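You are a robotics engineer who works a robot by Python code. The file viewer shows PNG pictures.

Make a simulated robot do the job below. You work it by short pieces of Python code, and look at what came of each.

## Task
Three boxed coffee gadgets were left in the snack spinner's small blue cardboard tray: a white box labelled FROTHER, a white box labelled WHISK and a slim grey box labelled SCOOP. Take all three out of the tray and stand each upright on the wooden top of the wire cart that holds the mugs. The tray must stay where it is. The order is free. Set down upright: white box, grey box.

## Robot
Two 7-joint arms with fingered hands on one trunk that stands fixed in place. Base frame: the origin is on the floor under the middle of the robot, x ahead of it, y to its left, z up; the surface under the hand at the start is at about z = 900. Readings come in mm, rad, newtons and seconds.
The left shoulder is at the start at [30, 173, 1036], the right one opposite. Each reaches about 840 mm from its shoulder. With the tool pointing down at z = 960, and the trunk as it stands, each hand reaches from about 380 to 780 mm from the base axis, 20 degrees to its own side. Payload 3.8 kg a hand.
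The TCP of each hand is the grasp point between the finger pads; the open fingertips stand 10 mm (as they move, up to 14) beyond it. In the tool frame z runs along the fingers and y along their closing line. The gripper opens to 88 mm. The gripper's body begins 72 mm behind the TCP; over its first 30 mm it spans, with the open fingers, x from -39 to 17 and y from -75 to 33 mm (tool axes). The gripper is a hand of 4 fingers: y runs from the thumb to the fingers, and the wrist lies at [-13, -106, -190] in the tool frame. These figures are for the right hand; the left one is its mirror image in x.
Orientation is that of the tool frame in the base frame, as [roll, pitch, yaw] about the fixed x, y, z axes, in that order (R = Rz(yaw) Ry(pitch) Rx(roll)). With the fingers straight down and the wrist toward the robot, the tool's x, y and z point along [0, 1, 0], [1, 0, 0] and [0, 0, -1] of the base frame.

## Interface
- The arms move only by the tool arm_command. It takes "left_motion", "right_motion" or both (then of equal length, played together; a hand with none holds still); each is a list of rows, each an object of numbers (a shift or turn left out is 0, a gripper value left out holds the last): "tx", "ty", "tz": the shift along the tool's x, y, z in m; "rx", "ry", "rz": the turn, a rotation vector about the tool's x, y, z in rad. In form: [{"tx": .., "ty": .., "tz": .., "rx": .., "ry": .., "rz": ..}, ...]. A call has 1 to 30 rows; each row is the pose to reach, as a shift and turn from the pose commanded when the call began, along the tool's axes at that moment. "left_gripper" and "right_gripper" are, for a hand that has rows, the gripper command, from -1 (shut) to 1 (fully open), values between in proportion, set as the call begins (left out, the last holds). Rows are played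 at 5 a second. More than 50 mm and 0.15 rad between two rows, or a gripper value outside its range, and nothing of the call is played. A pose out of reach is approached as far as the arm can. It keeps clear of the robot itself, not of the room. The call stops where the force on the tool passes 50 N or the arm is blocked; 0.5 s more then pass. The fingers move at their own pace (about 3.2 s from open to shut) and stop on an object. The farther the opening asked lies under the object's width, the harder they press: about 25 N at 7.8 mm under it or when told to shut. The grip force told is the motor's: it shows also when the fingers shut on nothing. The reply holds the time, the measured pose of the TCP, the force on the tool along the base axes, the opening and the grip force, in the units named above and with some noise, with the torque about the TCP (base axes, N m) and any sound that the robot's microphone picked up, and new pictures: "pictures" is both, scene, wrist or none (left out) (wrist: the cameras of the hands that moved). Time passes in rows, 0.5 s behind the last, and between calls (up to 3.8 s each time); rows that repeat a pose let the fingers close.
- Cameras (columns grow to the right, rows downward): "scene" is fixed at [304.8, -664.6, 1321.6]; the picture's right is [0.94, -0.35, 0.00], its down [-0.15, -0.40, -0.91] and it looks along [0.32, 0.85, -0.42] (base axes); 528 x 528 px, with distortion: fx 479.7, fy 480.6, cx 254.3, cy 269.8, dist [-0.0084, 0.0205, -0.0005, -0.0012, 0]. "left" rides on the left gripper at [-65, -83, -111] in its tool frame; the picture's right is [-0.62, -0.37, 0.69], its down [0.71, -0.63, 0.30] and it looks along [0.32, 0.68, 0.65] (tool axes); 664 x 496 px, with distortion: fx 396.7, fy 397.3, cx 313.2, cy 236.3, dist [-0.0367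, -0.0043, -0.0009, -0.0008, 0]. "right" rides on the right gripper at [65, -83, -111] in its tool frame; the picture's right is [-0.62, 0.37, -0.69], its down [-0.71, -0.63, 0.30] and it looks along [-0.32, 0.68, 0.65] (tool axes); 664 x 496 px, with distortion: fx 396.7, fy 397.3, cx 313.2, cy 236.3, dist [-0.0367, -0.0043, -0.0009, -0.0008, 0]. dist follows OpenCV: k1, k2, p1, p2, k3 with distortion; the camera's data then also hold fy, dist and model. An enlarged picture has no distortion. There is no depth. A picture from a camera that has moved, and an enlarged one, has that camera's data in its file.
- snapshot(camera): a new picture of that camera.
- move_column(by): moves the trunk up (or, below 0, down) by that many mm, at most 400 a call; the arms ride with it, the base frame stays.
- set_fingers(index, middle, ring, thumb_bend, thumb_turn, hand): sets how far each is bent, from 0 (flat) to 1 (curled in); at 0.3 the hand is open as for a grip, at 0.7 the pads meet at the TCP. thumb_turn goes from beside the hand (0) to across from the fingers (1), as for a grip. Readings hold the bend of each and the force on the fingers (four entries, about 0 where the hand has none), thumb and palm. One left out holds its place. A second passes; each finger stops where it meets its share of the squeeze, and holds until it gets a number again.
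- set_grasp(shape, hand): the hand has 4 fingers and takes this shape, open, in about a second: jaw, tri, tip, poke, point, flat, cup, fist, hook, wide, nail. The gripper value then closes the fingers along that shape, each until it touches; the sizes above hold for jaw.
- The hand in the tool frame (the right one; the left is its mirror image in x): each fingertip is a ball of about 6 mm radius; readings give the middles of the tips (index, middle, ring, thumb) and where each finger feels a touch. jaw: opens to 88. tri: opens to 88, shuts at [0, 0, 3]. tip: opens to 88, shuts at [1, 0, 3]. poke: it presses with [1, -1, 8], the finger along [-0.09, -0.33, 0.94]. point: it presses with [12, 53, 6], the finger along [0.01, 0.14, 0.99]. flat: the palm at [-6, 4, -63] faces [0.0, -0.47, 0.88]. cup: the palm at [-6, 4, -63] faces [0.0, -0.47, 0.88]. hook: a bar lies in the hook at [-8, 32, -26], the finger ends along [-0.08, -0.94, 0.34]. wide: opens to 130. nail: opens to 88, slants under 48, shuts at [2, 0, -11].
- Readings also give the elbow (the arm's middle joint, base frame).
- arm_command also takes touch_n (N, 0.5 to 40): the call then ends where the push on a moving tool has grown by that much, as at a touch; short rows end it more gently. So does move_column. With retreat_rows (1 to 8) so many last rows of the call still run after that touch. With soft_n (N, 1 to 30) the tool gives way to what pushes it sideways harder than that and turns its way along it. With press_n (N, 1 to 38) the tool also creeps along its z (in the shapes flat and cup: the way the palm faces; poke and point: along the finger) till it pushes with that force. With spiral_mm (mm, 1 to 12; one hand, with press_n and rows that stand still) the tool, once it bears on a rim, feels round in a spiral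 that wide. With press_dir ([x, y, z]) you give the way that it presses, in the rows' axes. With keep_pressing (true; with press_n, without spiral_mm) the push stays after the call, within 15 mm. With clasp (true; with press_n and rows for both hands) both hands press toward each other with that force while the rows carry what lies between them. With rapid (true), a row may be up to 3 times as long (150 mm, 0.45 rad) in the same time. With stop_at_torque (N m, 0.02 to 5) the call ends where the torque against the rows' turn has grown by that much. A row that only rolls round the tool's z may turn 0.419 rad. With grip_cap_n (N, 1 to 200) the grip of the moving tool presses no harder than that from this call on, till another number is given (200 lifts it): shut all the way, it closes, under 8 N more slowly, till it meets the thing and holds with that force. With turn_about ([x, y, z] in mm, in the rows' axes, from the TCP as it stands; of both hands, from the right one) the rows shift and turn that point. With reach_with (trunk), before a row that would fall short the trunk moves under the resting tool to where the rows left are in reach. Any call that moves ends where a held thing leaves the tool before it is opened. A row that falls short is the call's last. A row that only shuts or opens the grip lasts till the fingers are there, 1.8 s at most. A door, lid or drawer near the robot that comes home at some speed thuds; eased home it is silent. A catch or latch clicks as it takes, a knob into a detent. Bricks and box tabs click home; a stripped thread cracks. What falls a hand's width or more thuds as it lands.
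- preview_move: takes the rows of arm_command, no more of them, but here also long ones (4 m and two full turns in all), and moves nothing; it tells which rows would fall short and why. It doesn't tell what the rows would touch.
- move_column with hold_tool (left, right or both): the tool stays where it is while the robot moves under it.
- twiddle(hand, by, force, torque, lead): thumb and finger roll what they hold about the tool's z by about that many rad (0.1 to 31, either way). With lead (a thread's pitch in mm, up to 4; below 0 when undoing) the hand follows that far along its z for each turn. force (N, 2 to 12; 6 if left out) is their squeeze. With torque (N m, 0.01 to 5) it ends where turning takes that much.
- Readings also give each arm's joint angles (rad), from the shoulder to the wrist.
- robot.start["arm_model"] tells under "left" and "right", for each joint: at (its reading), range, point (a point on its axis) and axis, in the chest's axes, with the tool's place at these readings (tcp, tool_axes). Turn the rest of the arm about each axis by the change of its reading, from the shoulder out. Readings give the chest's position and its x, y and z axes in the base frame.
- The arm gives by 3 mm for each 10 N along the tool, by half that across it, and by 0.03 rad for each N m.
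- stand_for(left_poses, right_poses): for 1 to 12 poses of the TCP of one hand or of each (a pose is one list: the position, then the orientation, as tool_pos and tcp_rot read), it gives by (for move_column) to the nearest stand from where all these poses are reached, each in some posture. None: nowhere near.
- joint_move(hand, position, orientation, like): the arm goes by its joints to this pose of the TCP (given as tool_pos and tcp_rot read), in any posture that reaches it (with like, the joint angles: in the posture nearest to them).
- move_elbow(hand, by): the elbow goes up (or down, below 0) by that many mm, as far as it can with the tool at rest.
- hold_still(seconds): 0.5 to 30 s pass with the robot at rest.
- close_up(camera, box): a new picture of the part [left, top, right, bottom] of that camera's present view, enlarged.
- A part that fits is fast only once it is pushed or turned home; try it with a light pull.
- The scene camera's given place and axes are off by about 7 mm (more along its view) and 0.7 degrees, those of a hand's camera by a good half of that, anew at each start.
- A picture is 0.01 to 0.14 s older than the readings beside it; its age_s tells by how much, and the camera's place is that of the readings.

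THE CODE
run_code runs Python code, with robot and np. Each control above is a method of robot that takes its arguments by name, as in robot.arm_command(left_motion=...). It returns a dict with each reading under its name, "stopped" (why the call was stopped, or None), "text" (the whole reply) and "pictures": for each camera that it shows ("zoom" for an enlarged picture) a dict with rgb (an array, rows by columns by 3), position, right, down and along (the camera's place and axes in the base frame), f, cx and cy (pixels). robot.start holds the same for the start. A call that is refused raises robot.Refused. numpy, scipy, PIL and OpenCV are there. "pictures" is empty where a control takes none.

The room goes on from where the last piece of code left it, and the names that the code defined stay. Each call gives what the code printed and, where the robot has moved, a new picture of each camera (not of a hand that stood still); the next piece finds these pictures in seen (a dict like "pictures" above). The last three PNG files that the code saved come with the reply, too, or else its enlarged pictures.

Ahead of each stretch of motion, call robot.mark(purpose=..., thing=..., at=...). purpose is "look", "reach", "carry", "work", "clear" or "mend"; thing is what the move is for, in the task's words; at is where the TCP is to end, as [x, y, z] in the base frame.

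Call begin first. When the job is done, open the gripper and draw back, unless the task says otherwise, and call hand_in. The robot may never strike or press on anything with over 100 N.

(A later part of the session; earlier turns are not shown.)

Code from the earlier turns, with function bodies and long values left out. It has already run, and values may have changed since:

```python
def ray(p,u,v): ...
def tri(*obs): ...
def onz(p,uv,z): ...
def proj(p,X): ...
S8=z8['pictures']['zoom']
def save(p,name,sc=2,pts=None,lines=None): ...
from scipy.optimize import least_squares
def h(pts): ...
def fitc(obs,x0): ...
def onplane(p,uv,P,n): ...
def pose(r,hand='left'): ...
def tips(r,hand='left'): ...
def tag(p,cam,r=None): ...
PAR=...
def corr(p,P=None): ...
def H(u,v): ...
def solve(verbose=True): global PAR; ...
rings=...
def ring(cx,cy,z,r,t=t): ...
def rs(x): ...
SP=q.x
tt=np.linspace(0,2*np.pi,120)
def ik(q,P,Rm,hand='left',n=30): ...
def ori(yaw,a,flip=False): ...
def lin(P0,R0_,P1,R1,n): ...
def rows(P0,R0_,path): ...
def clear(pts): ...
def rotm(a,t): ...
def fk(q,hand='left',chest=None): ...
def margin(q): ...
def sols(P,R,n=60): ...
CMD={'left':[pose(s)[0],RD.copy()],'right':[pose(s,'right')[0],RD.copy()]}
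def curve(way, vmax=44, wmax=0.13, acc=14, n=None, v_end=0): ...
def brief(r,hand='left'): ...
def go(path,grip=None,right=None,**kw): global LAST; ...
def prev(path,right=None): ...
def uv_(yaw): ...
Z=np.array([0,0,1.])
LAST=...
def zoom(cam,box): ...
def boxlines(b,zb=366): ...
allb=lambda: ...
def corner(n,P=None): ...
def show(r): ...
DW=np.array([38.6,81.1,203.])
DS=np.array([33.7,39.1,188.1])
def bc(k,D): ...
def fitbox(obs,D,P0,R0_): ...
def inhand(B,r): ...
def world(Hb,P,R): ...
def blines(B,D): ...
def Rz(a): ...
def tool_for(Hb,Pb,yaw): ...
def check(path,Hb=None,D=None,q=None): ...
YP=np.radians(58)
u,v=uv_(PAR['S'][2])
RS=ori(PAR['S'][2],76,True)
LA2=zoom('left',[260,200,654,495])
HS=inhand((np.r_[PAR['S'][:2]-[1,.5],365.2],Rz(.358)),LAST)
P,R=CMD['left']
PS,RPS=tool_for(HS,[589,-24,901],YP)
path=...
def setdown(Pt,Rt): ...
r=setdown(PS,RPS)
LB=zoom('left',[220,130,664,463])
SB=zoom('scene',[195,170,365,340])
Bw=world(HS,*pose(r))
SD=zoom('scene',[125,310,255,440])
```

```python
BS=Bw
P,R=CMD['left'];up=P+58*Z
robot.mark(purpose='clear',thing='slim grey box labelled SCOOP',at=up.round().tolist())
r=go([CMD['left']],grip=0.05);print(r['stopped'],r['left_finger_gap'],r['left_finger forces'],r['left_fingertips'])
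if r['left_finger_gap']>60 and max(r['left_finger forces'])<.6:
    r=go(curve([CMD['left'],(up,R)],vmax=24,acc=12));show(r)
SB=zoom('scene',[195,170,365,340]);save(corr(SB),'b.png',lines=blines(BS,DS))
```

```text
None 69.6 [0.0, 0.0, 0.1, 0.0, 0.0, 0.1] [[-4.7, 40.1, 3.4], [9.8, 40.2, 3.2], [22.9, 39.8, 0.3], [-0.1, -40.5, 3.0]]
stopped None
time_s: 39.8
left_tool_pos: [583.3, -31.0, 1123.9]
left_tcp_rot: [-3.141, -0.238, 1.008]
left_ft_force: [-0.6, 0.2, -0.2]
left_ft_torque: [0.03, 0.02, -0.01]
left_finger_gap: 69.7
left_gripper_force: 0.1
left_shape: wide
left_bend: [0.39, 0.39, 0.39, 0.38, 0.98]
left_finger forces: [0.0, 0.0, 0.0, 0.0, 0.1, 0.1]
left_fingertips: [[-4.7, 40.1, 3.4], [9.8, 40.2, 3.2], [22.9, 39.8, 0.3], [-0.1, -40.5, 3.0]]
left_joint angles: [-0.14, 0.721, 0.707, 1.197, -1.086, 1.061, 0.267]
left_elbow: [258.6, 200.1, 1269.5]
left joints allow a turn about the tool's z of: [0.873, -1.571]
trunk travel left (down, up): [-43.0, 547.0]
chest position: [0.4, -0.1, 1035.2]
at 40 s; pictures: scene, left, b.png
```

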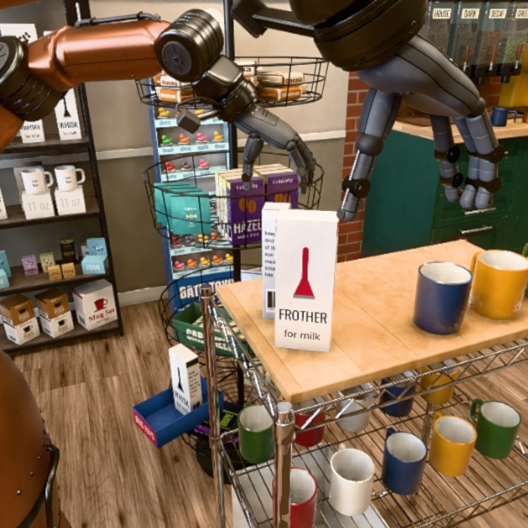

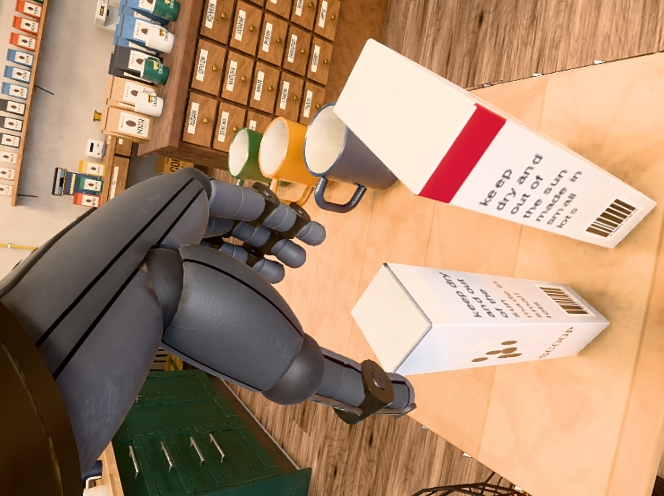

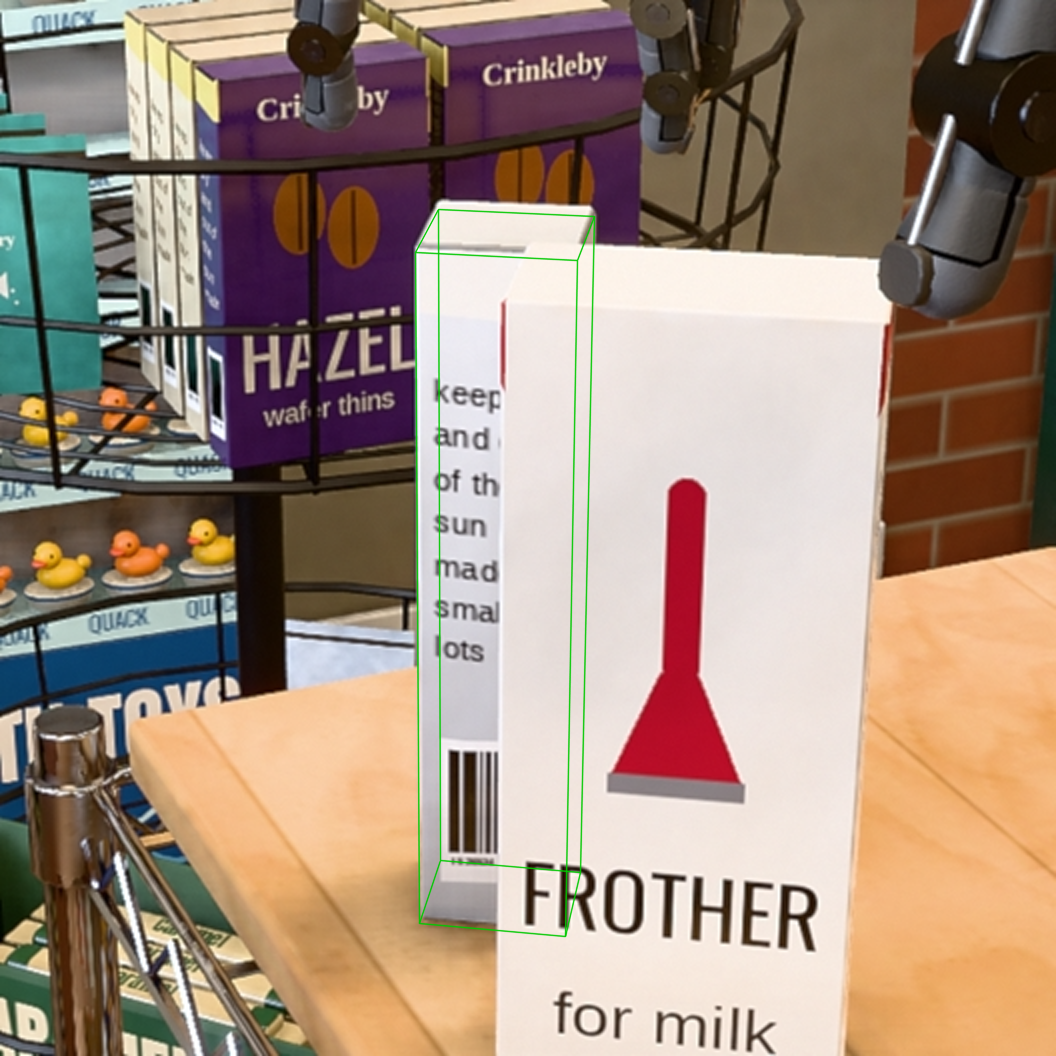

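```python
rings['car_bot']=[(S8,h([(200,785),(240,845),(205,635),(270,540),(390,450)])),(LA2,h([(85,680),(180,830),(250,980)]))]
rr={k:[ray(corr(p),*uv) for p,pts in v_ for uv in pts] for k,v_ in rings.items()}
q=least_squares(rs,SP,diff_step=1e-3,loss='soft_l1');SP=q.x;print(SP,np.max(q.fun),q.fun[21:29])
SPH={'thtip':(0,-58,-2,7),'thdip':(1,-51,-21,10),'thmcp':(3,-43,-50,11),'thbase':(8,-35,-75,14),'rtip':(23,58,-4,7),'rdip':(25,55,-20,9),'rpip':(28,50,-38,10),'rkn':(31,27,-68,9),'palm':(28,0,-85,13),'heel':(22,-35,-100,18),'flange':(13,-55,-122,42),'wb':(13,-75,-149,48),'wrist':(13,-106,-190,65)}
def spin_d(X):
    rho=np.linalg.norm(X[:2]-SP[:2]);best=1e9
    for i in range(3):
        a=np.array([SP[2]+3,SP[4+2*i]+3]);b=np.array([SP[3]+3,SP[5+2*i]-3]);x=np.array([rho,X[2]])
        for A,B_ in ((a,b),(a,np.array([0,a[1]])),(b,np.array([0,b[1]]))):
            t_=np.clip((x-A)@(B_-A)/((B_-A)@(B_-A)),0,1);best=min(best,np.linalg.norm(x-A-t_*(B_-A)))
    return best
def hand_d(P,R): return {k:round(spin_d(P+R@np.array(c[:3]))-c[3]) for k,c in SPH.items()}
u,v=uv_(.358)
for a in (72,77):
    RW=ori(.358,a,True);GW=np.r_[PAR['W'][:2],PAR['dW'][2]-18.5]-4*u-0.5*v
    print(a,hand_d(GW,RW))
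preW=GW+52*Z-26*u
path=curve([CMD['left'],(np.array([515,95,1126.]),ori(.85,77,True)),(np.array([412,290,985.]),ori(.58,77,True)),(GW+170*Z-72*u,RW),(preW,RW)],acc=13)
print(len(path));check(path);print([min(hand_d(*w).values()) for w in path]);prev(path+[(GW,RW)])
```

```text
[ 714.2  549.   237.2  221.5  610.5  522.6 1000.3  866.1 1269.8 1188.2] 29.371105116172142 [ 2.7  2.7  2.   3.   2.1 25.4 27.8 29.4]
72 {'thtip': 19, 'thdip': 18, 'thmcp': 20, 'thbase': 20, 'rtip': 29, 'rdip': 26, 'rpip': 22, 'rkn': 19, 'palm': 22, 'heel': 29, 'flange': 27, 'wb': 47, 'wrist': 71}
77 {'thtip': 19, 'thdip': 16, 'thmcp': 16, 'thbase': 15, 'rtip': 29, 'rdip': 24, 'rpip': 19, 'rkn': 13, 'palm': 17, 'heel': 25, 'flange': 23, 'wb': 43, 'wrist': 68}
21
[ 580.4  -22.8 1125. ] spinner 291 cart 210 zmin 1111 [-0.11, 0.7, 0.72, 1.23, -1.07, 1.05, 0.25] (324, 325) 0
[ 570.3   -4.7 1124.5] spinner 276 cart 210 zmin 1111 [-0.04, 0.64, 0.74, 1.31, -1.04, 1.01, 0.23] (316, 325) 0
[ 554.1   24.8 1121.9] spinner 252 cart 207 zmin 1108 [0.08, 0.55, 0.79, 1.44, -0.98, 0.95, 0.17] (304, 322) 0
[ 533.2   62.9 1115. ] spinner 224 cart 201 zmin 1102 [0.26, 0.44, 0.85, 1.59, -0.89, 0.86, 0.06] (278, 316) 0
[ 512.9  100.3 1104.1] spinner 198 cart 190 zmin 1091 [0.45, 0.34, 0.93, 1.71, -0.76, 0.76, -0.1] (252, 305) 0
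[ 493.3  136.6 1089. ] spinner 175 cart 175 zmin 1076 [0.69, 0.26, 1.02, 1.81, -0.59, 0.68, -0.33] (229, 292) 0
[ 474.7  171.4 1069.7] spinner 156 cart 155 zmin 1056 [0.96, 0.2, 1.15, 1.9, -0.39, 0.61, -0.62] (209, 279) 0
[ 457.3  204.4 1046.5] spinner 140 cart 133 zmin 1033 [1.23, 0.18, 1.28, 1.98, -0.21, 0.57, -0.9] (193, 269) 0
[ 442.7  235.2 1018.8] spinner 127 cart 112 zmin 1005 [1.42, 0.21, 1.36, 2.03, -0.13, 0.55, -1.12] (179, 260) 0
[431.6 263.  986.6] spinner 115 cart 100 zmin 973 [1.49, 0.3, 1.35, 2.06, -0.17, 0.53, -1.24] (167, 252) 0
[424.4 287.  950.5] spinner 105 cart 100 zmin 937 [1.5, 0.41, 1.29, 2.07, -0.24, 0.52, -1.32] (156, 246) 0
[421.1 306.9 911.5] spinner 95 cart 112 zmin 898 [1.47, 0.51, 1.19, 2.05, -0.32, 0.51, -1.39] (146, 241) 0
[421.6 322.6 870.5] spinner 84 cart 126 zmin 857 [1.43, 0.62, 1.1, 2.02, -0.4, 0.49, -1.45] (136, 238) 0
[425.  335.  828.4] spinner 73 cart 137 zmin 815 [1.39, 0.74, 1.01, 1.96, -0.46, 0.49, -1.51] (125, 239) 0
[430.2 346.1 786.2] spinner 61 cart 145 zmin 773 [1.36, 0.86, 0.95, 1.87, -0.52, 0.51, -1.57] (113, 246) 0
[437.4 356.3 744.1] spinner 48 cart 153 zmin 731 [1.33, 0.98, 0.9, 1.76, -0.57, 0.55, -1.66] (100, 254) 0
[446.4 365.4 702. ] spinner 36 cart 158 zmin 689 [1.3, 1.09, 0.86, 1.65, -0.6, 0.55, -1.7] (88, 260) 0
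[457.4 373.4 660.2] spinner 22 cart 163 zmin 647 [1.27, 1.22, 0.83, 1.51, -0.62, 0.58, -1.76] (74, 265) 0
[467.3 378.7 628.3] spinner 11 cart 165 zmin 615 [1.24, 1.31, 0.82, 1.38, -0.63, 0.61, -1.81] (63, 268) 0
[474.  381.6 608.9] spinner 4 cart 167 zmin 596 [1.21, 1.38, 0.82, 1.29, -0.64, 0.63, -1.85] (56, 270) 0
[476.6 382.6 601.6] spinner 1 cart 168 zmin 588 [1.21, 1.4, 0.82, 1.25, -0.64, 0.64, -1.87] (53, 270) 0
[290, 275, 251, 223, 198, 175, 158, 147, 140, 135, 132, 110, 97, 81, 70, 60, 53, 45, 44, 37, 35]
every row is in reach
left fingertips at the last pose, as now bent (base frame): [[510.0, 352.0, 544.0], [524.0, 357.0, 548.0], [535.0, 361.0, 553.0], [487.0, 430.0, 545.0]]
at 40 s; pictures: scene
```

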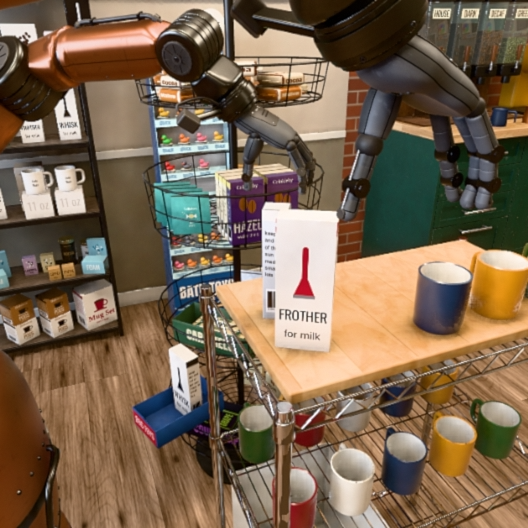

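```python
robot.mark(purpose='reach',thing='white box labelled WHISK',at=GW.round().tolist())
r=go(path,grip=0.58);show(r);print(preW)
LA3=zoom('left',[260,200,654,495]);SA3=zoom('scene',[110,280,240,410])
LF=tag(robot.snapshot(camera='left')['pictures']['left'],'left',LAST)
rl=[(ring(SP[0],SP[1],SP[4+i],SP[2+i%2],tt),(0,255,255) if i%2==0 else (255,0,255)) for i in range(2)]
save(corr(LA3),'a.png',sc=1.5,lines=boxlines('W'));save(corr(LF),'b.png',sc=1.5,lines=rl);save(corr(SA3),'c.png',pts=tips(LAST),lines=boxlines('W'))
```

```text
stopped None
time_s: 44.4
left_tool_pos: [476.6, 380.7, 600.2]
left_tcp_rot: [3.136, -0.227, 0.356]
left_ft_force: [0.0, 0.3, 0.4]
left_ft_torque: [-0.01, 0.02, -0.03]
left_finger_gap: 101.3
left_gripper_force: 0.0
left_shape: wide
left_bend: [0.25, 0.25, 0.25, 0.06, 0.98]
left_finger forces: [0.0, 0.0, 0.1, 0.0, 0.0, 0.0]
left_fingertips: [[-4.4, 57.4, -2.4], [10.3, 57.8, -0.2], [23.1, 57.0, -4.3], [0.4, -58.5, -2.0]]
left_joint angles: [1.216, 1.414, 0.845, 1.257, -0.668, 0.649, -1.85]
left_elbow: [166.2, 456.8, 960.3]
left joints allow a turn about the tool's z of: [2.094, -6.283]
trunk travel left (down, up): [-43.0, 547.0]
chest position: [0.3, 0.0, 1034.9]
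[476.6 382.6 601.6]
at 44 s; pictures: scene, left, a.png, b.png, c.png
```

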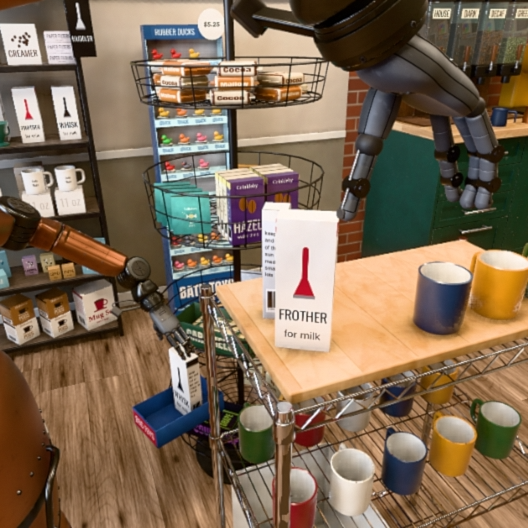

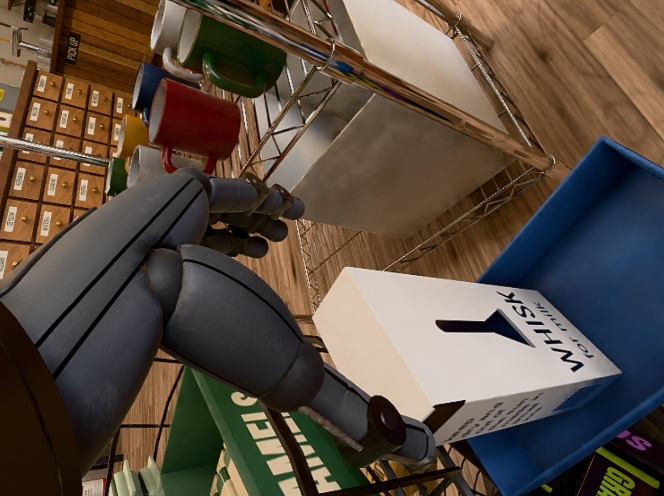

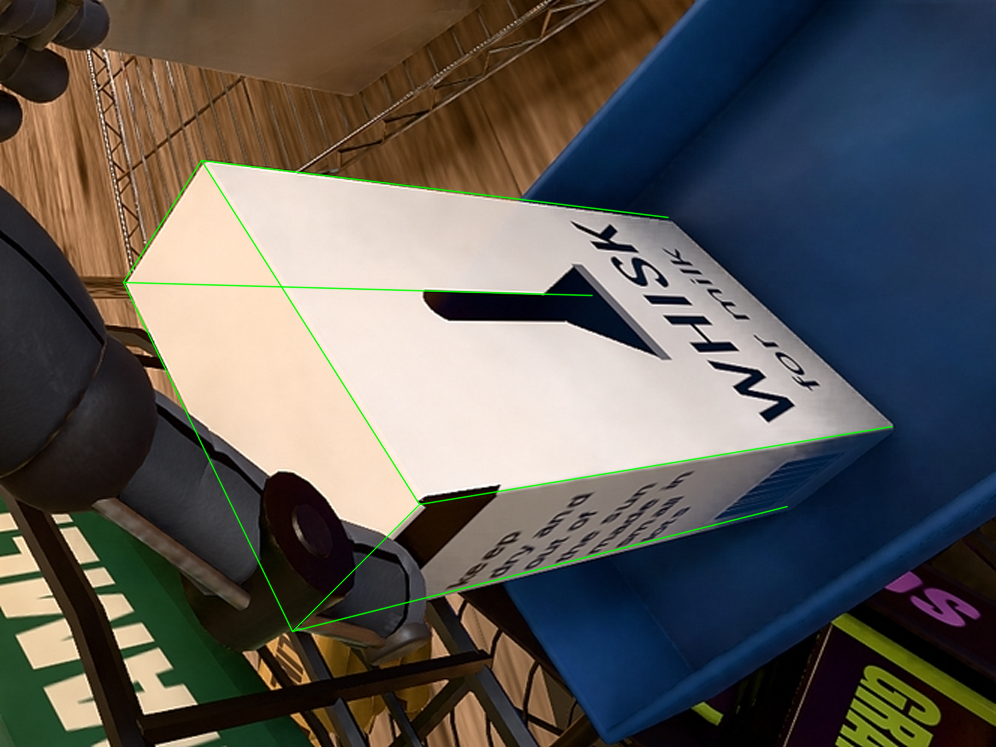

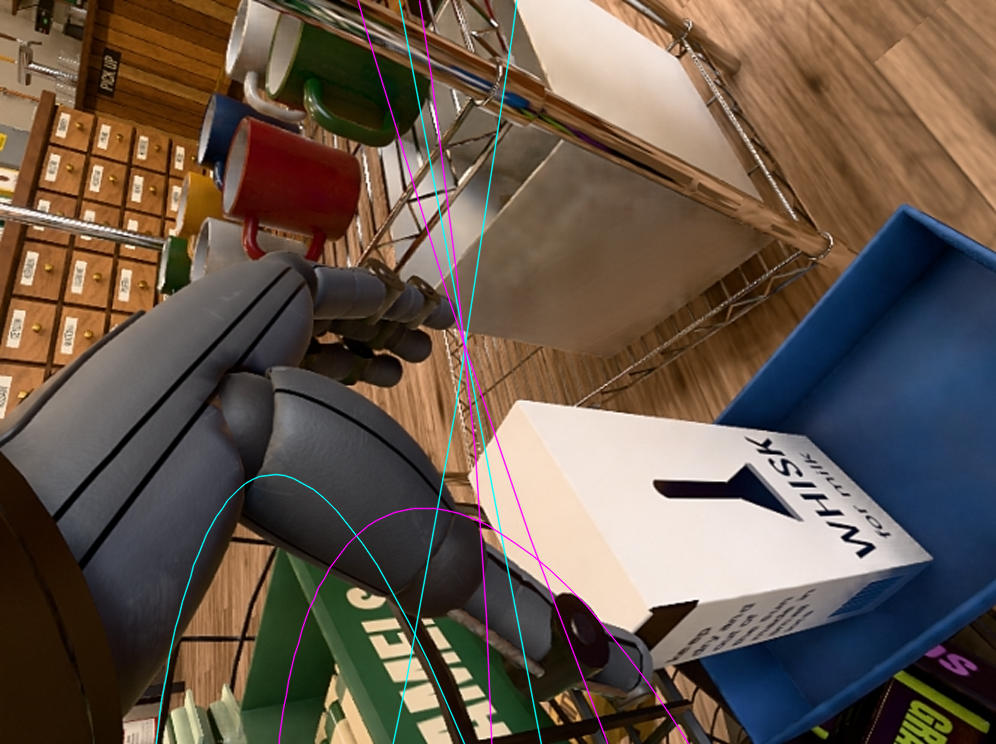

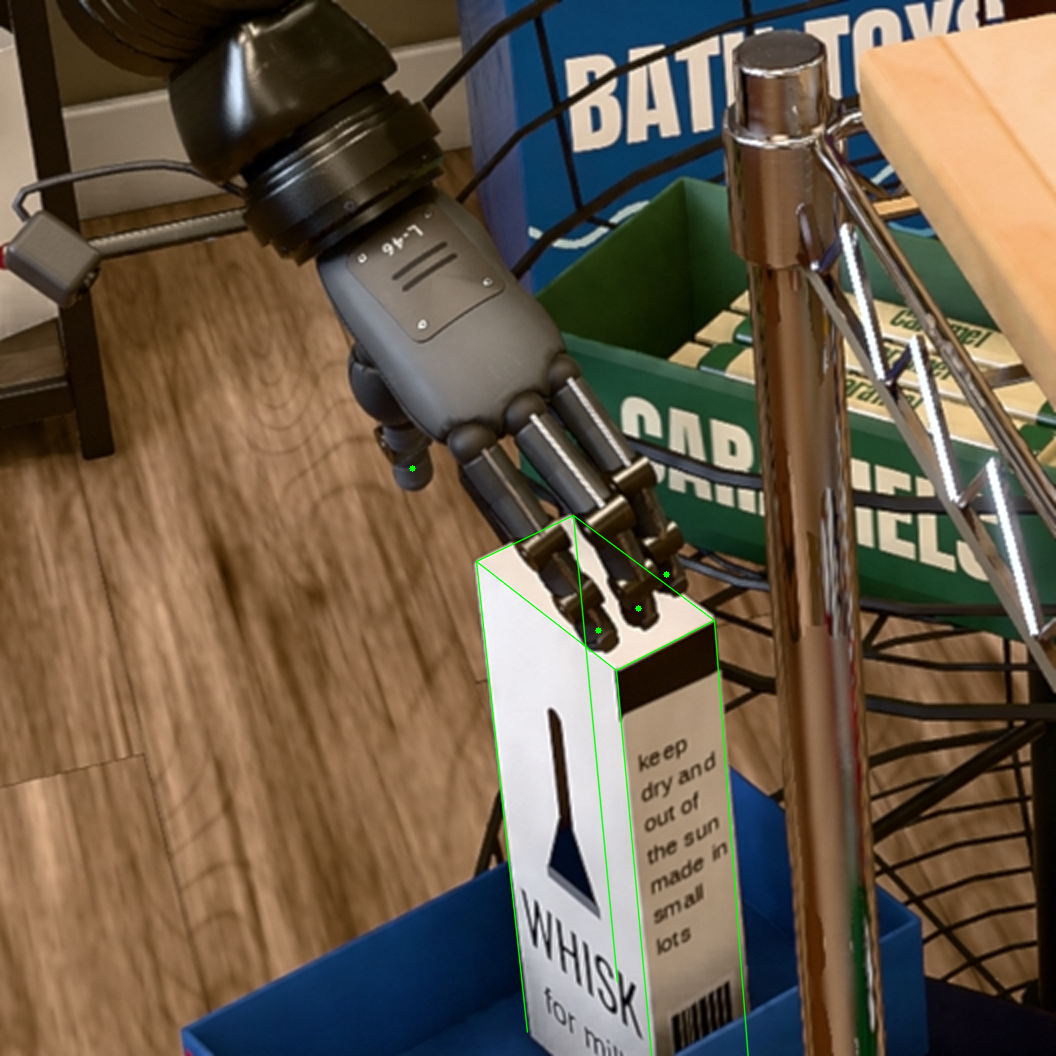

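```python
CMD['left'][0]=CMD['left'][0]+np.array([0,-1.5,-1.])
r=go(curve([CMD['left'],(GW,RW)],vmax=16,acc=6));show(r);print(GW)
print((tips(r)-np.r_[PAR['W'][:2],PAR['dW'][2]])@np.c_[u,v,Z])
LB=zoom('left',[220,163,664,496]);SB=zoom('scene',[135,305,225,395])
save(corr(LB),'a.png',sc=1.5,lines=boxlines('W'),pts=tips(r));save(corr(SB),'b.png',pts=tips(r))
```

```text
stopped None
time_s: 45.9
left_tool_pos: [500.1, 392.5, 550.1]
left_tcp_rot: [3.134, -0.227, 0.359]
left_ft_force: [-1.2, 0.1, -0.8]
left_ft_torque: [0.01, -0.04, 0.0]
left_finger_gap: 101.3
left_gripper_force: 0.0
left_shape: wide
left_bend: [0.25, 0.25, 0.25, 0.06, 0.98]
left_finger forces: [0.0, 0.1, 0.0, 0.0, 0.0, 0.0]
left_fingertips: [[-4.4, 57.4, -2.4], [10.3, 57.8, -0.2], [23.1, 57.0, -4.3], [0.4, -58.5, -2.0]]
left_joint angles: [1.114, 1.607, 0.881, 0.89, -0.644, 0.777, -2.002]
left_elbow: [197.5, 419.1, 907.6]
left joints allow a turn about the tool's z of: [0.524, -4.189]
trunk travel left (down, up): [-43.0, 547.0]
chest position: [0.3, 0.1, 1034.9]
[500.9 391.7 549.6]
[[ -9.4 -56.8 -16.2]
 [  5.5 -57.2 -15.1]
 [ 17.  -56.4  -8.2]
 [ -4.5  59.1 -16.4]]
at 46 s; pictures: scene, left, a.png, b.png
```

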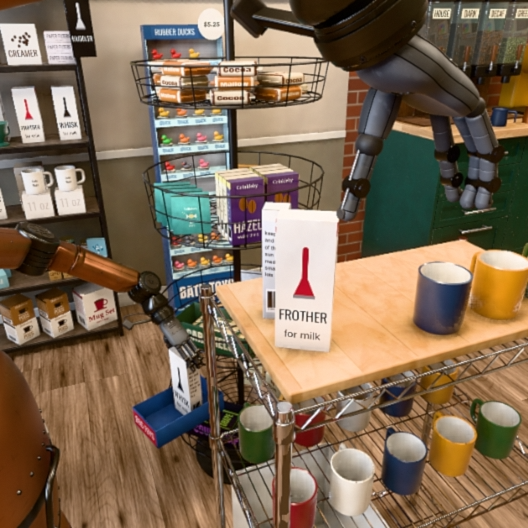

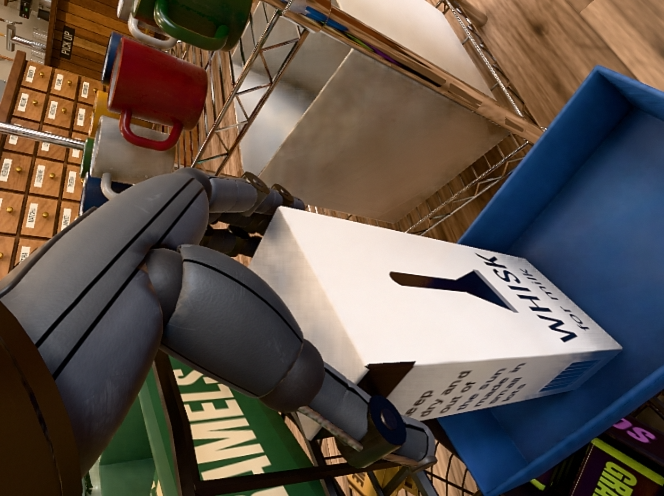

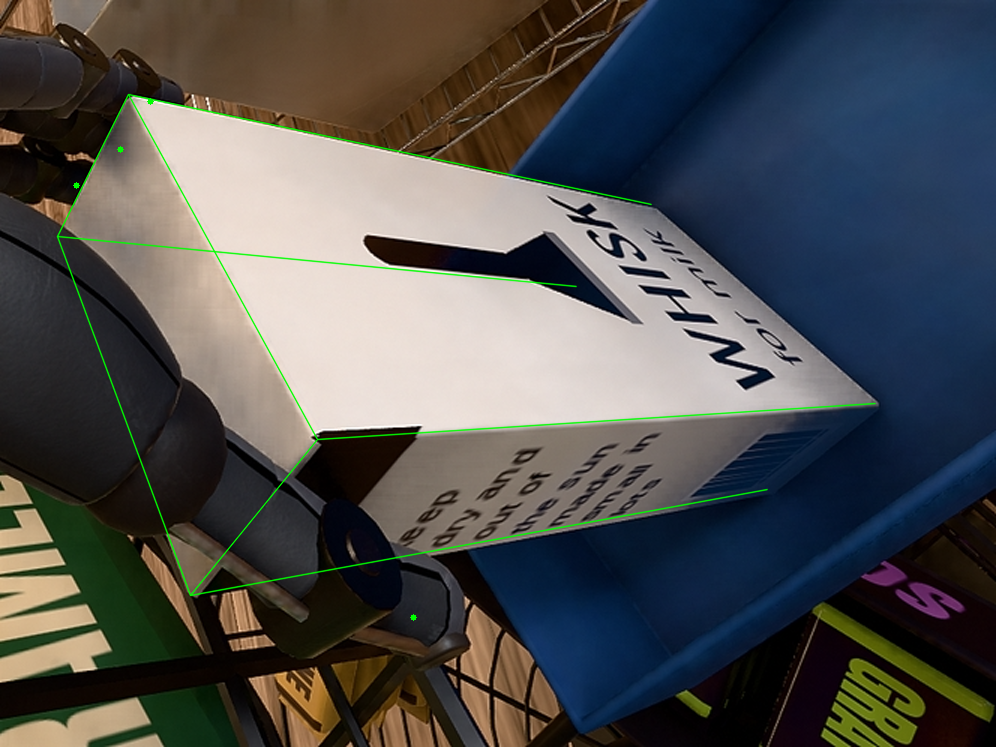

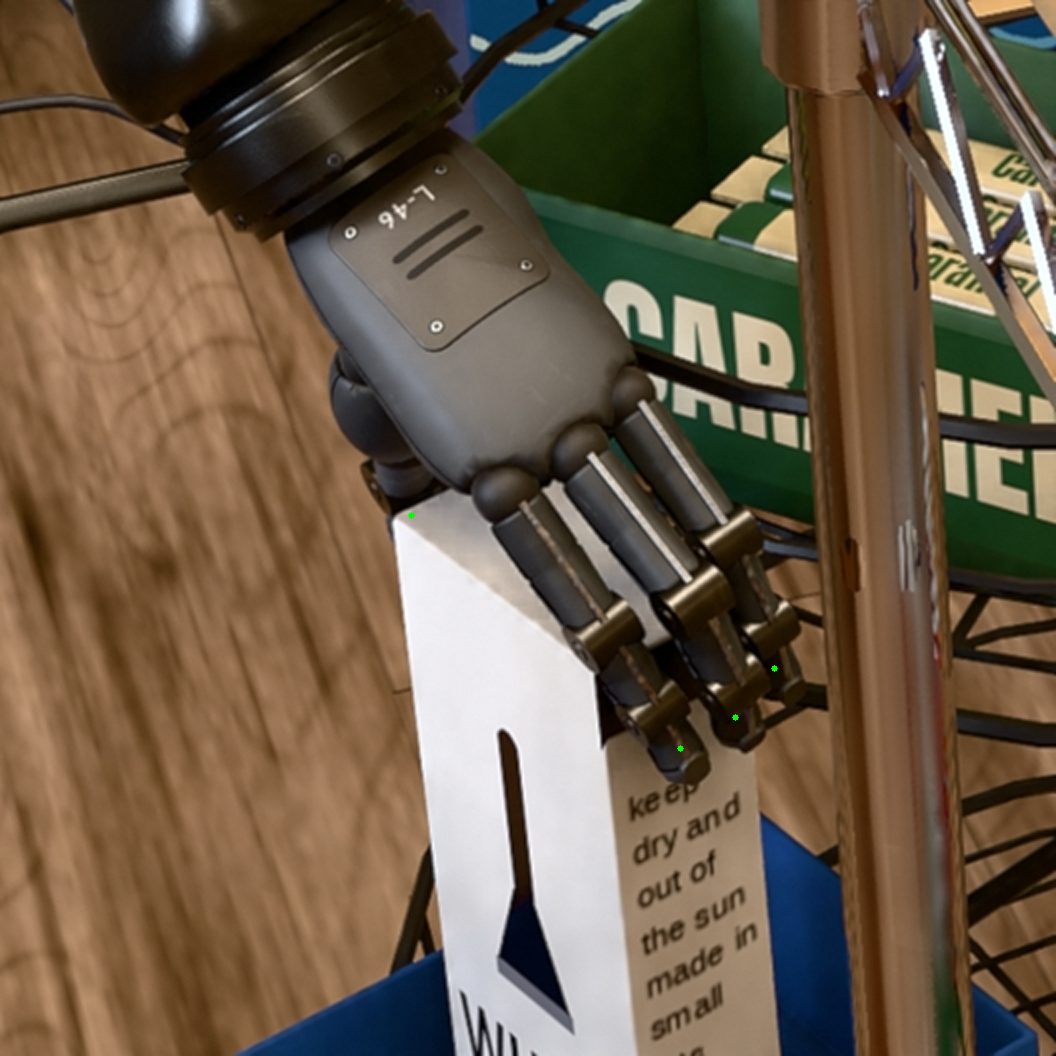

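```python
r=go([CMD['left']],grip=0.08,grip_cap_n=12);show(r)
LB=zoom('left',[220,163,664,496]);SB=zoom('scene',[135,315,245,425])
save(corr(LB),'a.png',sc=2,lines=boxlines('W'),pts=tips(r));save(corr(SB),'b.png',pts=tips(r),lines=boxlines('W'))
```

```text
stopped None
time_s: 47.1
left_tool_pos: [499.3, 392.9, 549.8]
left_tcp_rot: [3.134, -0.227, 0.359]
left_ft_force: [0.0, 0.6, 1.4]
left_mean force: [-0.08, 0.27, 1.27]
left_ft_torque: [-0.12, -0.02, 0.03]
left_finger_gap: 81.8
left_gripper_force: 11.7
left_shape: wide
left_bend: [0.32, 0.34, 0.35, 0.36, 0.97]
left_finger forces: [10.2, 2.6, 1.9, 0.1, 15.4, 0.0]
left_fingertips: [[-5.4, 49.4, 0.8], [9.0, 44.8, 3.1], [23.1, 44.3, -0.5], [0.3, -48.0, 1.2]]
left_touch: [[-6.6, 42.1, -19.8], [8.6, 40.6, 3.6], [23.2, 41.1, -0.4], [-1.5, -39.4, -20.4]]
left_joint angles: [1.114, 1.606, 0.881, 0.894, -0.644, 0.775, -2.0]
left_elbow: [195.0, 419.8, 912.6]
left joints allow a turn about the tool's z of: [0.524, -4.189]
trunk travel left (down, up): [-43.0, 547.0]
chest position: [0.2, 0.0, 1034.9]
at 47 s; pictures: scene, left, a.png, b.png
```

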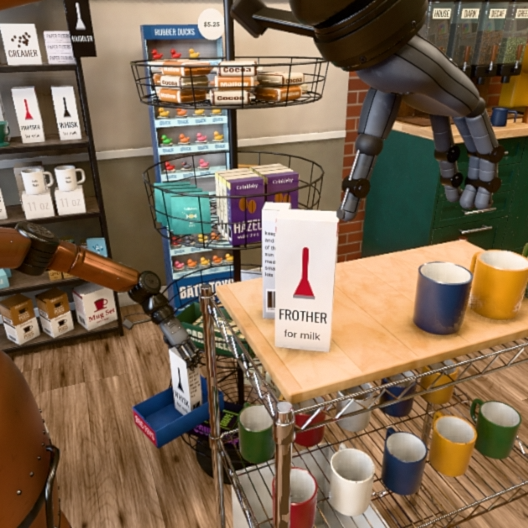

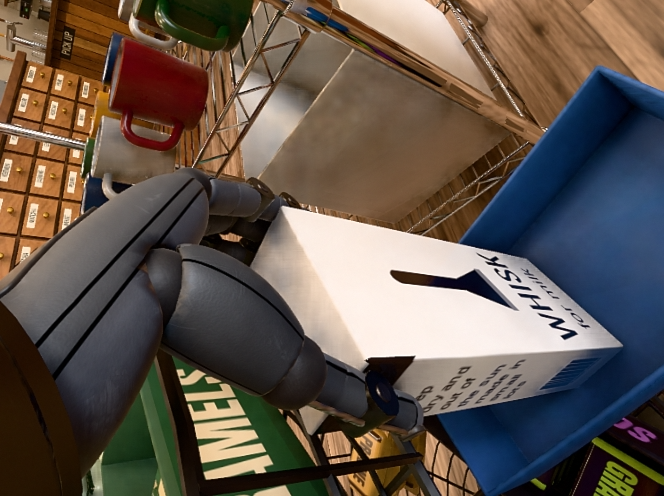

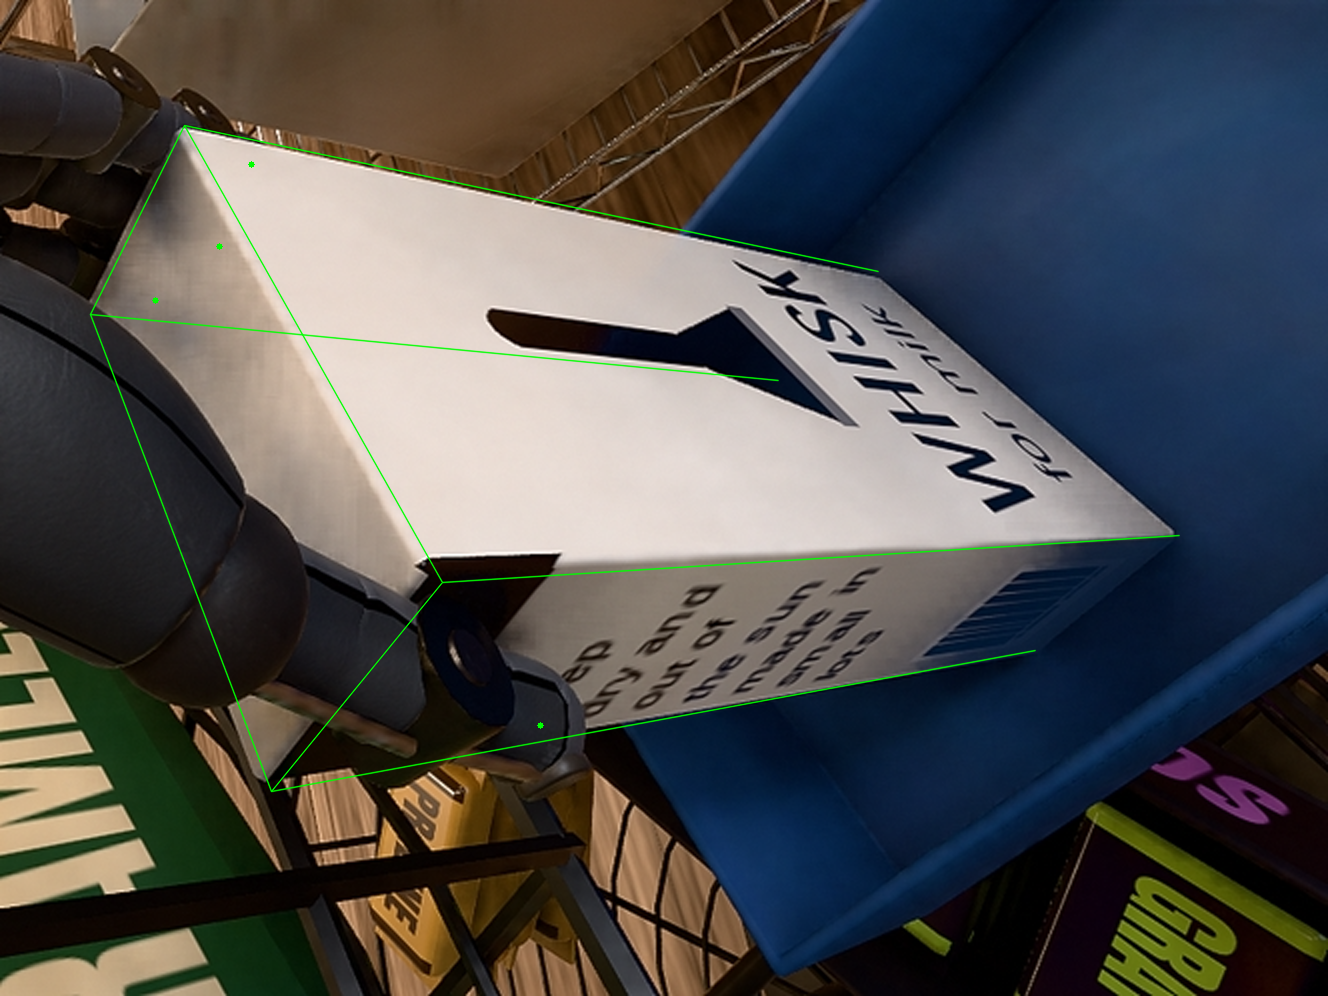

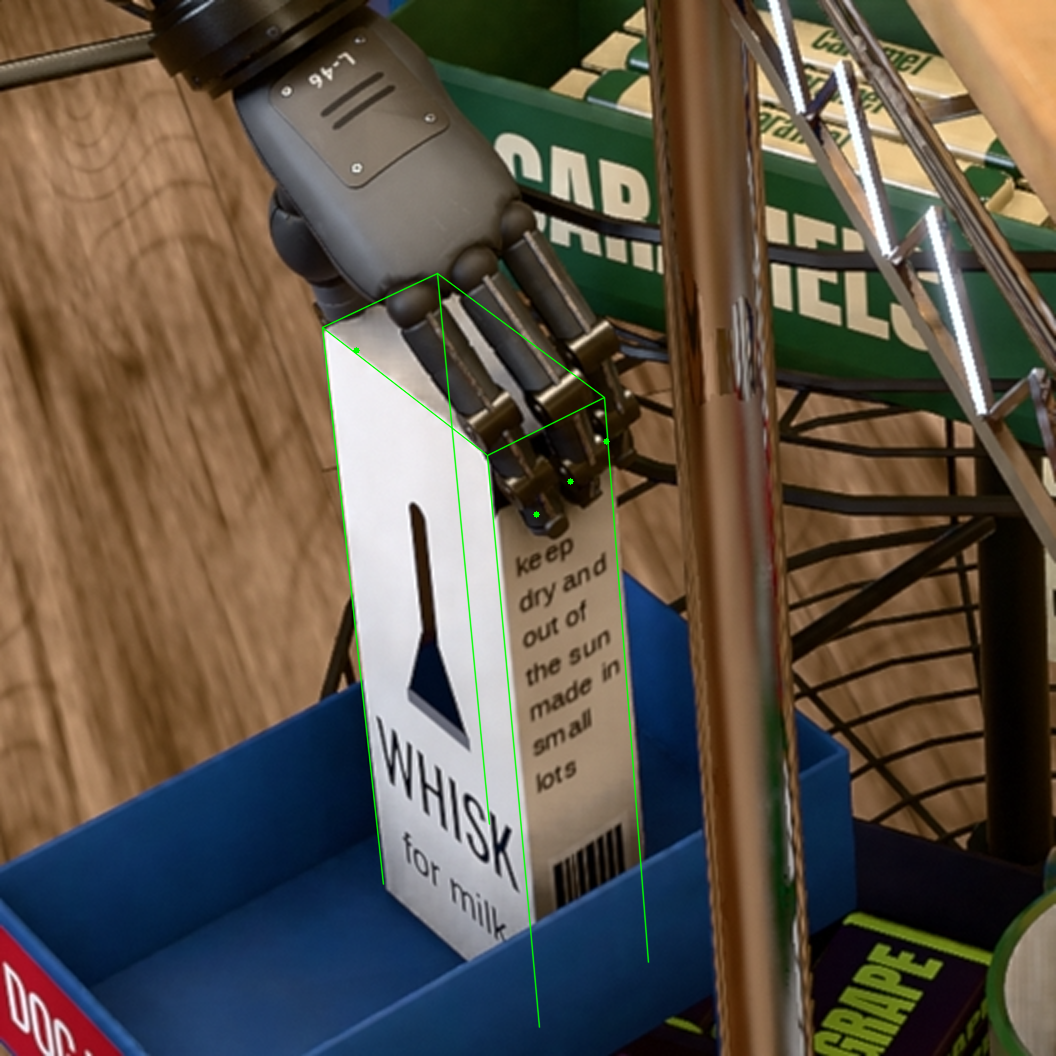

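```python
HW=inhand((np.r_[PAR['W'][:2],365.2],Rz(.363)),LAST)
PW,RPW=tool_for(HW,[603,54,901],YP)
P,R=CMD['left']
first=[(P+dz*Z+du*u,RW) for dz,du in [(4,0),(10,-3),(17,-12),(26,-25),(41,-39),(64,-50),(96,-58)]]
def curve2(way,vmax=44,acc=11):
    fine=curve(way,vmax=2,wmax=.13*2/vmax,acc=2);N=len(fine)
    prof=lambda n:np.minimum(vmax,acc*(n-1-np.arange(n)+.6))
    n=1
    while prof(n).sum()<2*N: n+=1
    return [fine[int(round(a))-1] for a in np.cumsum(prof(n))/prof(n).sum()*N]
path=first+curve2([first[-1],(P+290*Z-92*u,RW),(np.array([412,290,1140.]),ori(.65,77,True)),(np.array([520,140,1140.]),RPW),(PW+24*Z,RPW)])
print(len(path));check(path,HW,DW)
def box_d(P,R):
    Bp,BR=world(HW,P,R);return round(min(spin_d(Bp+BR@(bc(k+'t',DW)*[1,1,f])) for k in ('++','+-') for f in np.linspace(0,1,30)))
print([box_d(*w) for w in [CMD['left']]+path]);print([min(hand_d(*w).values()) for w in path]);prev(path)
```

```text
27
[500.9 391.7 553.6] spinner -25 cart 175 zmin 369 [1.11, 1.6, 0.88, 0.9, -0.65, 0.77, -1.99] (27, 277) 0
[498.1 390.6 559.6] spinner -22 cart 174 zmin 375 [1.13, 1.57, 0.87, 0.95, -0.65, 0.75, -1.97] (30, 276) 0
[489.7 387.5 566.6] spinner -13 cart 171 zmin 382 [1.16, 1.53, 0.86, 1.05, -0.66, 0.71, -1.94] (39, 273) 0
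[477.5 382.9 575.6] spinner 0 cart 168 zmin 391 [1.2, 1.48, 0.84, 1.16, -0.67, 0.66, -1.9] (52, 270) 0
[464.4 378.  590.6] spinner 14 cart 165 zmin 406 [1.24, 1.42, 0.83, 1.29, -0.67, 0.61, -1.86] (66, 268) 0
[454.1 374.2 613.6] spinner 25 cart 164 zmin 429 [1.27, 1.34, 0.82, 1.41, -0.68, 0.58, -1.81] (77, 266) 0
[446.6 371.4 645.6] spinner 33 cart 164 zmin 461 [1.29, 1.25, 0.83, 1.52, -0.66, 0.56, -1.76] (85, 266) 0
[440.2 368.6 686.2] spinner 40 cart 163 zmin 501 [1.32, 1.14, 0.86, 1.63, -0.64, 0.55, -1.71] (92, 265) 0
[434.  364.9 729.5] spinner 47 cart 162 zmin 545 [1.35, 1.03, 0.91, 1.73, -0.61, 0.56, -1.67] (99, 263) 0
[428.7 360.8 770.9] spinner 54 cart 160 zmin 586 [1.38, 0.93, 0.97, 1.8, -0.57, 0.59, -1.63] (106, 261) 0
[423.8 355.6 814.3] spinner 60 cart 157 zmin 629 [1.42, 0.83, 1.04, 1.86, -0.51, 0.62, -1.6] (112, 258) 0
[419.9 349.9 855.7] spinner 66 cart 154 zmin 671 [1.47, 0.74, 1.13, 1.89, -0.45, 0.67, -1.58] (118, 260) 0
[416.8 342.9 899. ] spinner 75 cart 148 zmin 714 [1.52, 0.63, 1.22, 1.93, -0.38, 0.68, -1.53] (126, 268) 0
[414.6 335.3 940.2] spinner 83 cart 144 zmin 755 [1.59, 0.53, 1.32, 1.95, -0.3, 0.7, -1.48] (134, 280) 0
[413.5 326.2 983.2] spinner 91 cart 150 zmin 798 [1.67, 0.43, 1.45, 1.95, -0.21, 0.74, -1.44] (141, 298) 0
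[ 413.9  315.8 1023.8] spinner 98 cart 148 zmin 839 [1.78, 0.34, 1.58, 1.92, -0.13, 0.78, -1.4] (148, 317) 0
[ 417.3  300.9 1064.9] spinner 105 cart 133 zmin 880 [1.9, 0.26, 1.75, 1.88, -0.06, 0.83, -1.32] (155, 338) 0
[ 425.3  281.  1100.9] spinner 113 cart 112 zmin 916 [2.01, 0.19, 1.92, 1.83, -0.05, 0.86, -1.2] (162, 355) 0
[ 441.2  252.  1129.4] spinner 122 cart 88 zmin 945 [2.05, 0.12, 2.04, 1.78, -0.06, 0.85, -1.03] (172, 364) 0
[ 463.5  218.5 1139.9] spinner 133 cart 65 zmin 955 [2.04, -0.0, 2.06, 1.74, -0.02, 0.8, -0.9] (183, 358) 0
[ 489.5  183.2 1138.7] spinner 147 cart 53 zmin 954 [2.04, -0.16, 2.06, 1.7, 0.07, 0.74, -0.82] (197, 345) 0
[ 515.2  150.2 1134.8] spinner 164 cart 49 zmin 950 [2.05, -0.31, 2.07, 1.65, 0.14, 0.7, -0.71] (214, 336) 0
[ 542.6  116.5 1128.3] spinner 178 cart 43 zmin 944 [2.14, -0.44, 2.15, 1.55, 0.24, 0.7, -0.72] (230, 329) 0
[ 566.6   87.9 1121.2] spinner 193 cart 36 zmin 937 [2.2, -0.54, 2.2, 1.45, 0.3, 0.71, -0.7] (246, 321) 0
[ 584.4   67.3 1115.1] spinner 205 cart 30 zmin 931 [2.24, -0.62, 2.24, 1.37, 0.33, 0.73, -0.68] (259, 315) 0
[ 595.9   54.1 1110.9] spinner 213 cart 25 zmin 926 [2.25, -0.68, 2.23, 1.31, 0.38, 0.74, -0.69] (269, 311) 1
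[ 599.2   50.3 1109.6] spinner 216 cart 24 zmin 925 [2.25, -0.7, 2.21, 1.29, 0.41, 0.75, -0.69] (271, 310) 1
[0, 0, 2, 9, 21, 32, 42, 50, 57, 64, 71, 79, 98, 101, 103, 106, 113, 120, 128, 137, 148, 162, 179, 195, 212, 225, 234, 237]
[15, 17, 25, 36, 48, 58, 59, 60, 62, 64, 65, 77, 89, 107, 114, 115, 116, 123, 136, 146, 160, 177, 186, 196, 205, 211, 212]
every row is in reach
left fingertips at the last pose, as now bent (base frame): [[638.0, 20.0, 1107.0], [642.0, 35.0, 1109.0], [649.0, 46.0, 1115.0], [558.0, 77.0, 1108.0]]
at 47 s; pictures: scene
```

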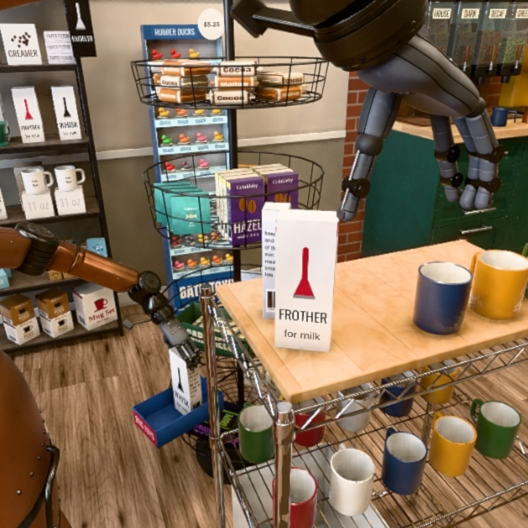

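```python
first=[(P+dz*Z+du*u,RW) for dz,du in [(3,-2),(8,-7),(15,-15),(25,-27),(41,-40),(64,-50),(96,-57)]]
def mk(c1,y1,c2,y2,c3): return first+curve2([first[-1],(np.array(c1,float),ori(y1,77,True)),(np.array(c2,float),ori(y2,77,True)),(np.array(c3,float),RPW),(PW+24*Z,RPW)])
V={}
for c1 in ([415,360,840],[430,335,840]):
  for c2 in ([412,290,1140],[440,275,1135],[455,255,1135]):
    for y1,y2 in ((.36,.4),(.36,.65),(.7,1.0)):
        pa=mk(c1,y1,c2,y2,[530,140,1135]);q=np.array(LAST['left_joint angles']);Q=[];cl=[]
        cm=1e9
        for w in pa:
            q,e=ik(q,*w);Q.append(q)
            if w[0][2]>650: cl.append(clear(fk(q)[2])[0])
            Bp,BR=world(HW,*w);X=np.array([Bp+BR@bc(k+'b',DW) for k in ('--','-+','++','+-')])
            cm=min(cm,np.linalg.norm(np.maximum(np.maximum(np.array([497,100,0])-X,X-np.array([560,146,901])),0),axis=1).min())
        Q=np.array(Q);V[len(V)]=pa
        print(len(V)-1,c1,c2,y1,y2,len(pa),'q1max %.2f q2min %.2f dq %.2f'%(Q[:,0].max(),Q[:,1].min(),np.abs(np.diff(Q,axis=0)).max()),np.round(q,2).tolist(),min(cl),round(cm))
```

```text
0 [415, 360, 840] [412, 290, 1140] 0.36 0.4 28 q1max 1.70 q2min 0.12 dq 0.39 [0.11, 0.66, 0.79, 1.29, -1.04, 0.97, 0.14] 91 29
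1 [415, 360, 840] [412, 290, 1140] 0.36 0.65 27 q1max 2.24 q2min -0.71 dq 0.16 [2.24, -0.71, 2.19, 1.29, 0.43, 0.76, -0.71] 91 29
2 [415, 360, 840] [412, 290, 1140] 0.7 1.0 27 q1max 2.25 q2min -0.70 dq 0.37 [2.25, -0.7, 2.21, 1.29, 0.41, 0.75, -0.69] 94 29
3 [415, 360, 840] [440, 275, 1135] 0.36 0.4 28 q1max 1.55 q2min 0.21 dq 0.30 [0.1, 0.65, 0.77, 1.29, -1.03, 0.97, 0.14] 91 29
4 [415, 360, 840] [440, 275, 1135] 0.36 0.65 27 q1max 1.66 q2min 0.11 dq 0.39 [0.12, 0.66, 0.81, 1.29, -1.06, 0.98, 0.15] 91 29
5 [415, 360, 840] [440, 275, 1135] 0.7 1.0 27 q1max 2.25 q2min -0.70 dq 0.36 [2.25, -0.7, 2.21, 1.29, 0.41, 0.75, -0.69] 94 29
6 [415, 360, 840] [455, 255, 1135] 0.36 0.4 28 q1max 1.49 q2min 0.24 dq 0.28 [0.09, 0.65, 0.76, 1.29, -1.02, 0.96, 0.13] 91 29
7 [415, 360, 840] [455, 255, 1135] 0.36 0.65 26 q1max 1.54 q2min 0.16 dq 0.36 [0.11, 0.66, 0.79, 1.29, -1.04, 0.97, 0.14] 91 29
8 [415, 360, 840] [455, 255, 1135] 0.7 1.0 26 q1max 2.25 q2min -0.70 dq 0.32 [2.25, -0.7, 2.21, 1.29, 0.41, 0.75, -0.69] 94 29
9 [430, 335, 840] [412, 290, 1140] 0.36 0.4 28 q1max 1.66 q2min 0.12 dq 0.39 [0.11, 0.66, 0.79, 1.29, -1.04, 0.97, 0.14] 91 29
10 [430, 335, 840] [412, 290, 1140] 0.36 0.65 27 q1max 2.24 q2min -0.72 dq 0.17 [2.24, -0.72, 2.18, 1.29, 0.45, 0.76, -0.72] 91 29
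11 [430, 335, 840] [412, 290, 1140] 0.7 1.0 27 q1max 2.25 q2min -0.70 dq 0.38 [2.25, -0.7, 2.21, 1.29, 0.41, 0.75, -0.69] 93 29
12 [430, 335, 840] [440, 275, 1135] 0.36 0.4 28 q1max 1.50 q2min 0.21 dq 0.30 [0.1, 0.65, 0.77, 1.29, -1.03, 0.97, 0.14] 90 29
13 [430, 335, 840] [440, 275, 1135] 0.36 0.65 26 q1max 1.62 q2min 0.13 dq 0.38 [0.12, 0.66, 0.81, 1.29, -1.06, 0.98, 0.15] 91 29
14 [430, 335, 840] [440, 275, 1135] 0.7 1.0 26 q1max 2.25 q2min -0.70 dq 0.42 [2.25, -0.7, 2.21, 1.29, 0.41, 0.75, -0.69] 94 29
15 [430, 335, 840] [455, 255, 1135] 0.36 0.4 28 q1max 1.43 q2min 0.24 dq 0.28 [0.09, 0.65, 0.76, 1.29, -1.02, 0.96, 0.13] 90 29
16 [430, 335, 840] [455, 255, 1135] 0.36 0.65 26 q1max 1.48 q2min 0.16 dq 0.35 [0.11, 0.66, 0.79, 1.29, -1.04, 0.97, 0.14] 90 29
17 [430, 335, 840] [455, 255, 1135] 0.7 1.0 26 q1max 2.21 q2min -0.75 dq 0.21 [2.21, -0.75, 2.1, 1.29, 0.53, 0.78, -0.77] 93 29
at 47 s; pictures: none, as the robot has not moved
```

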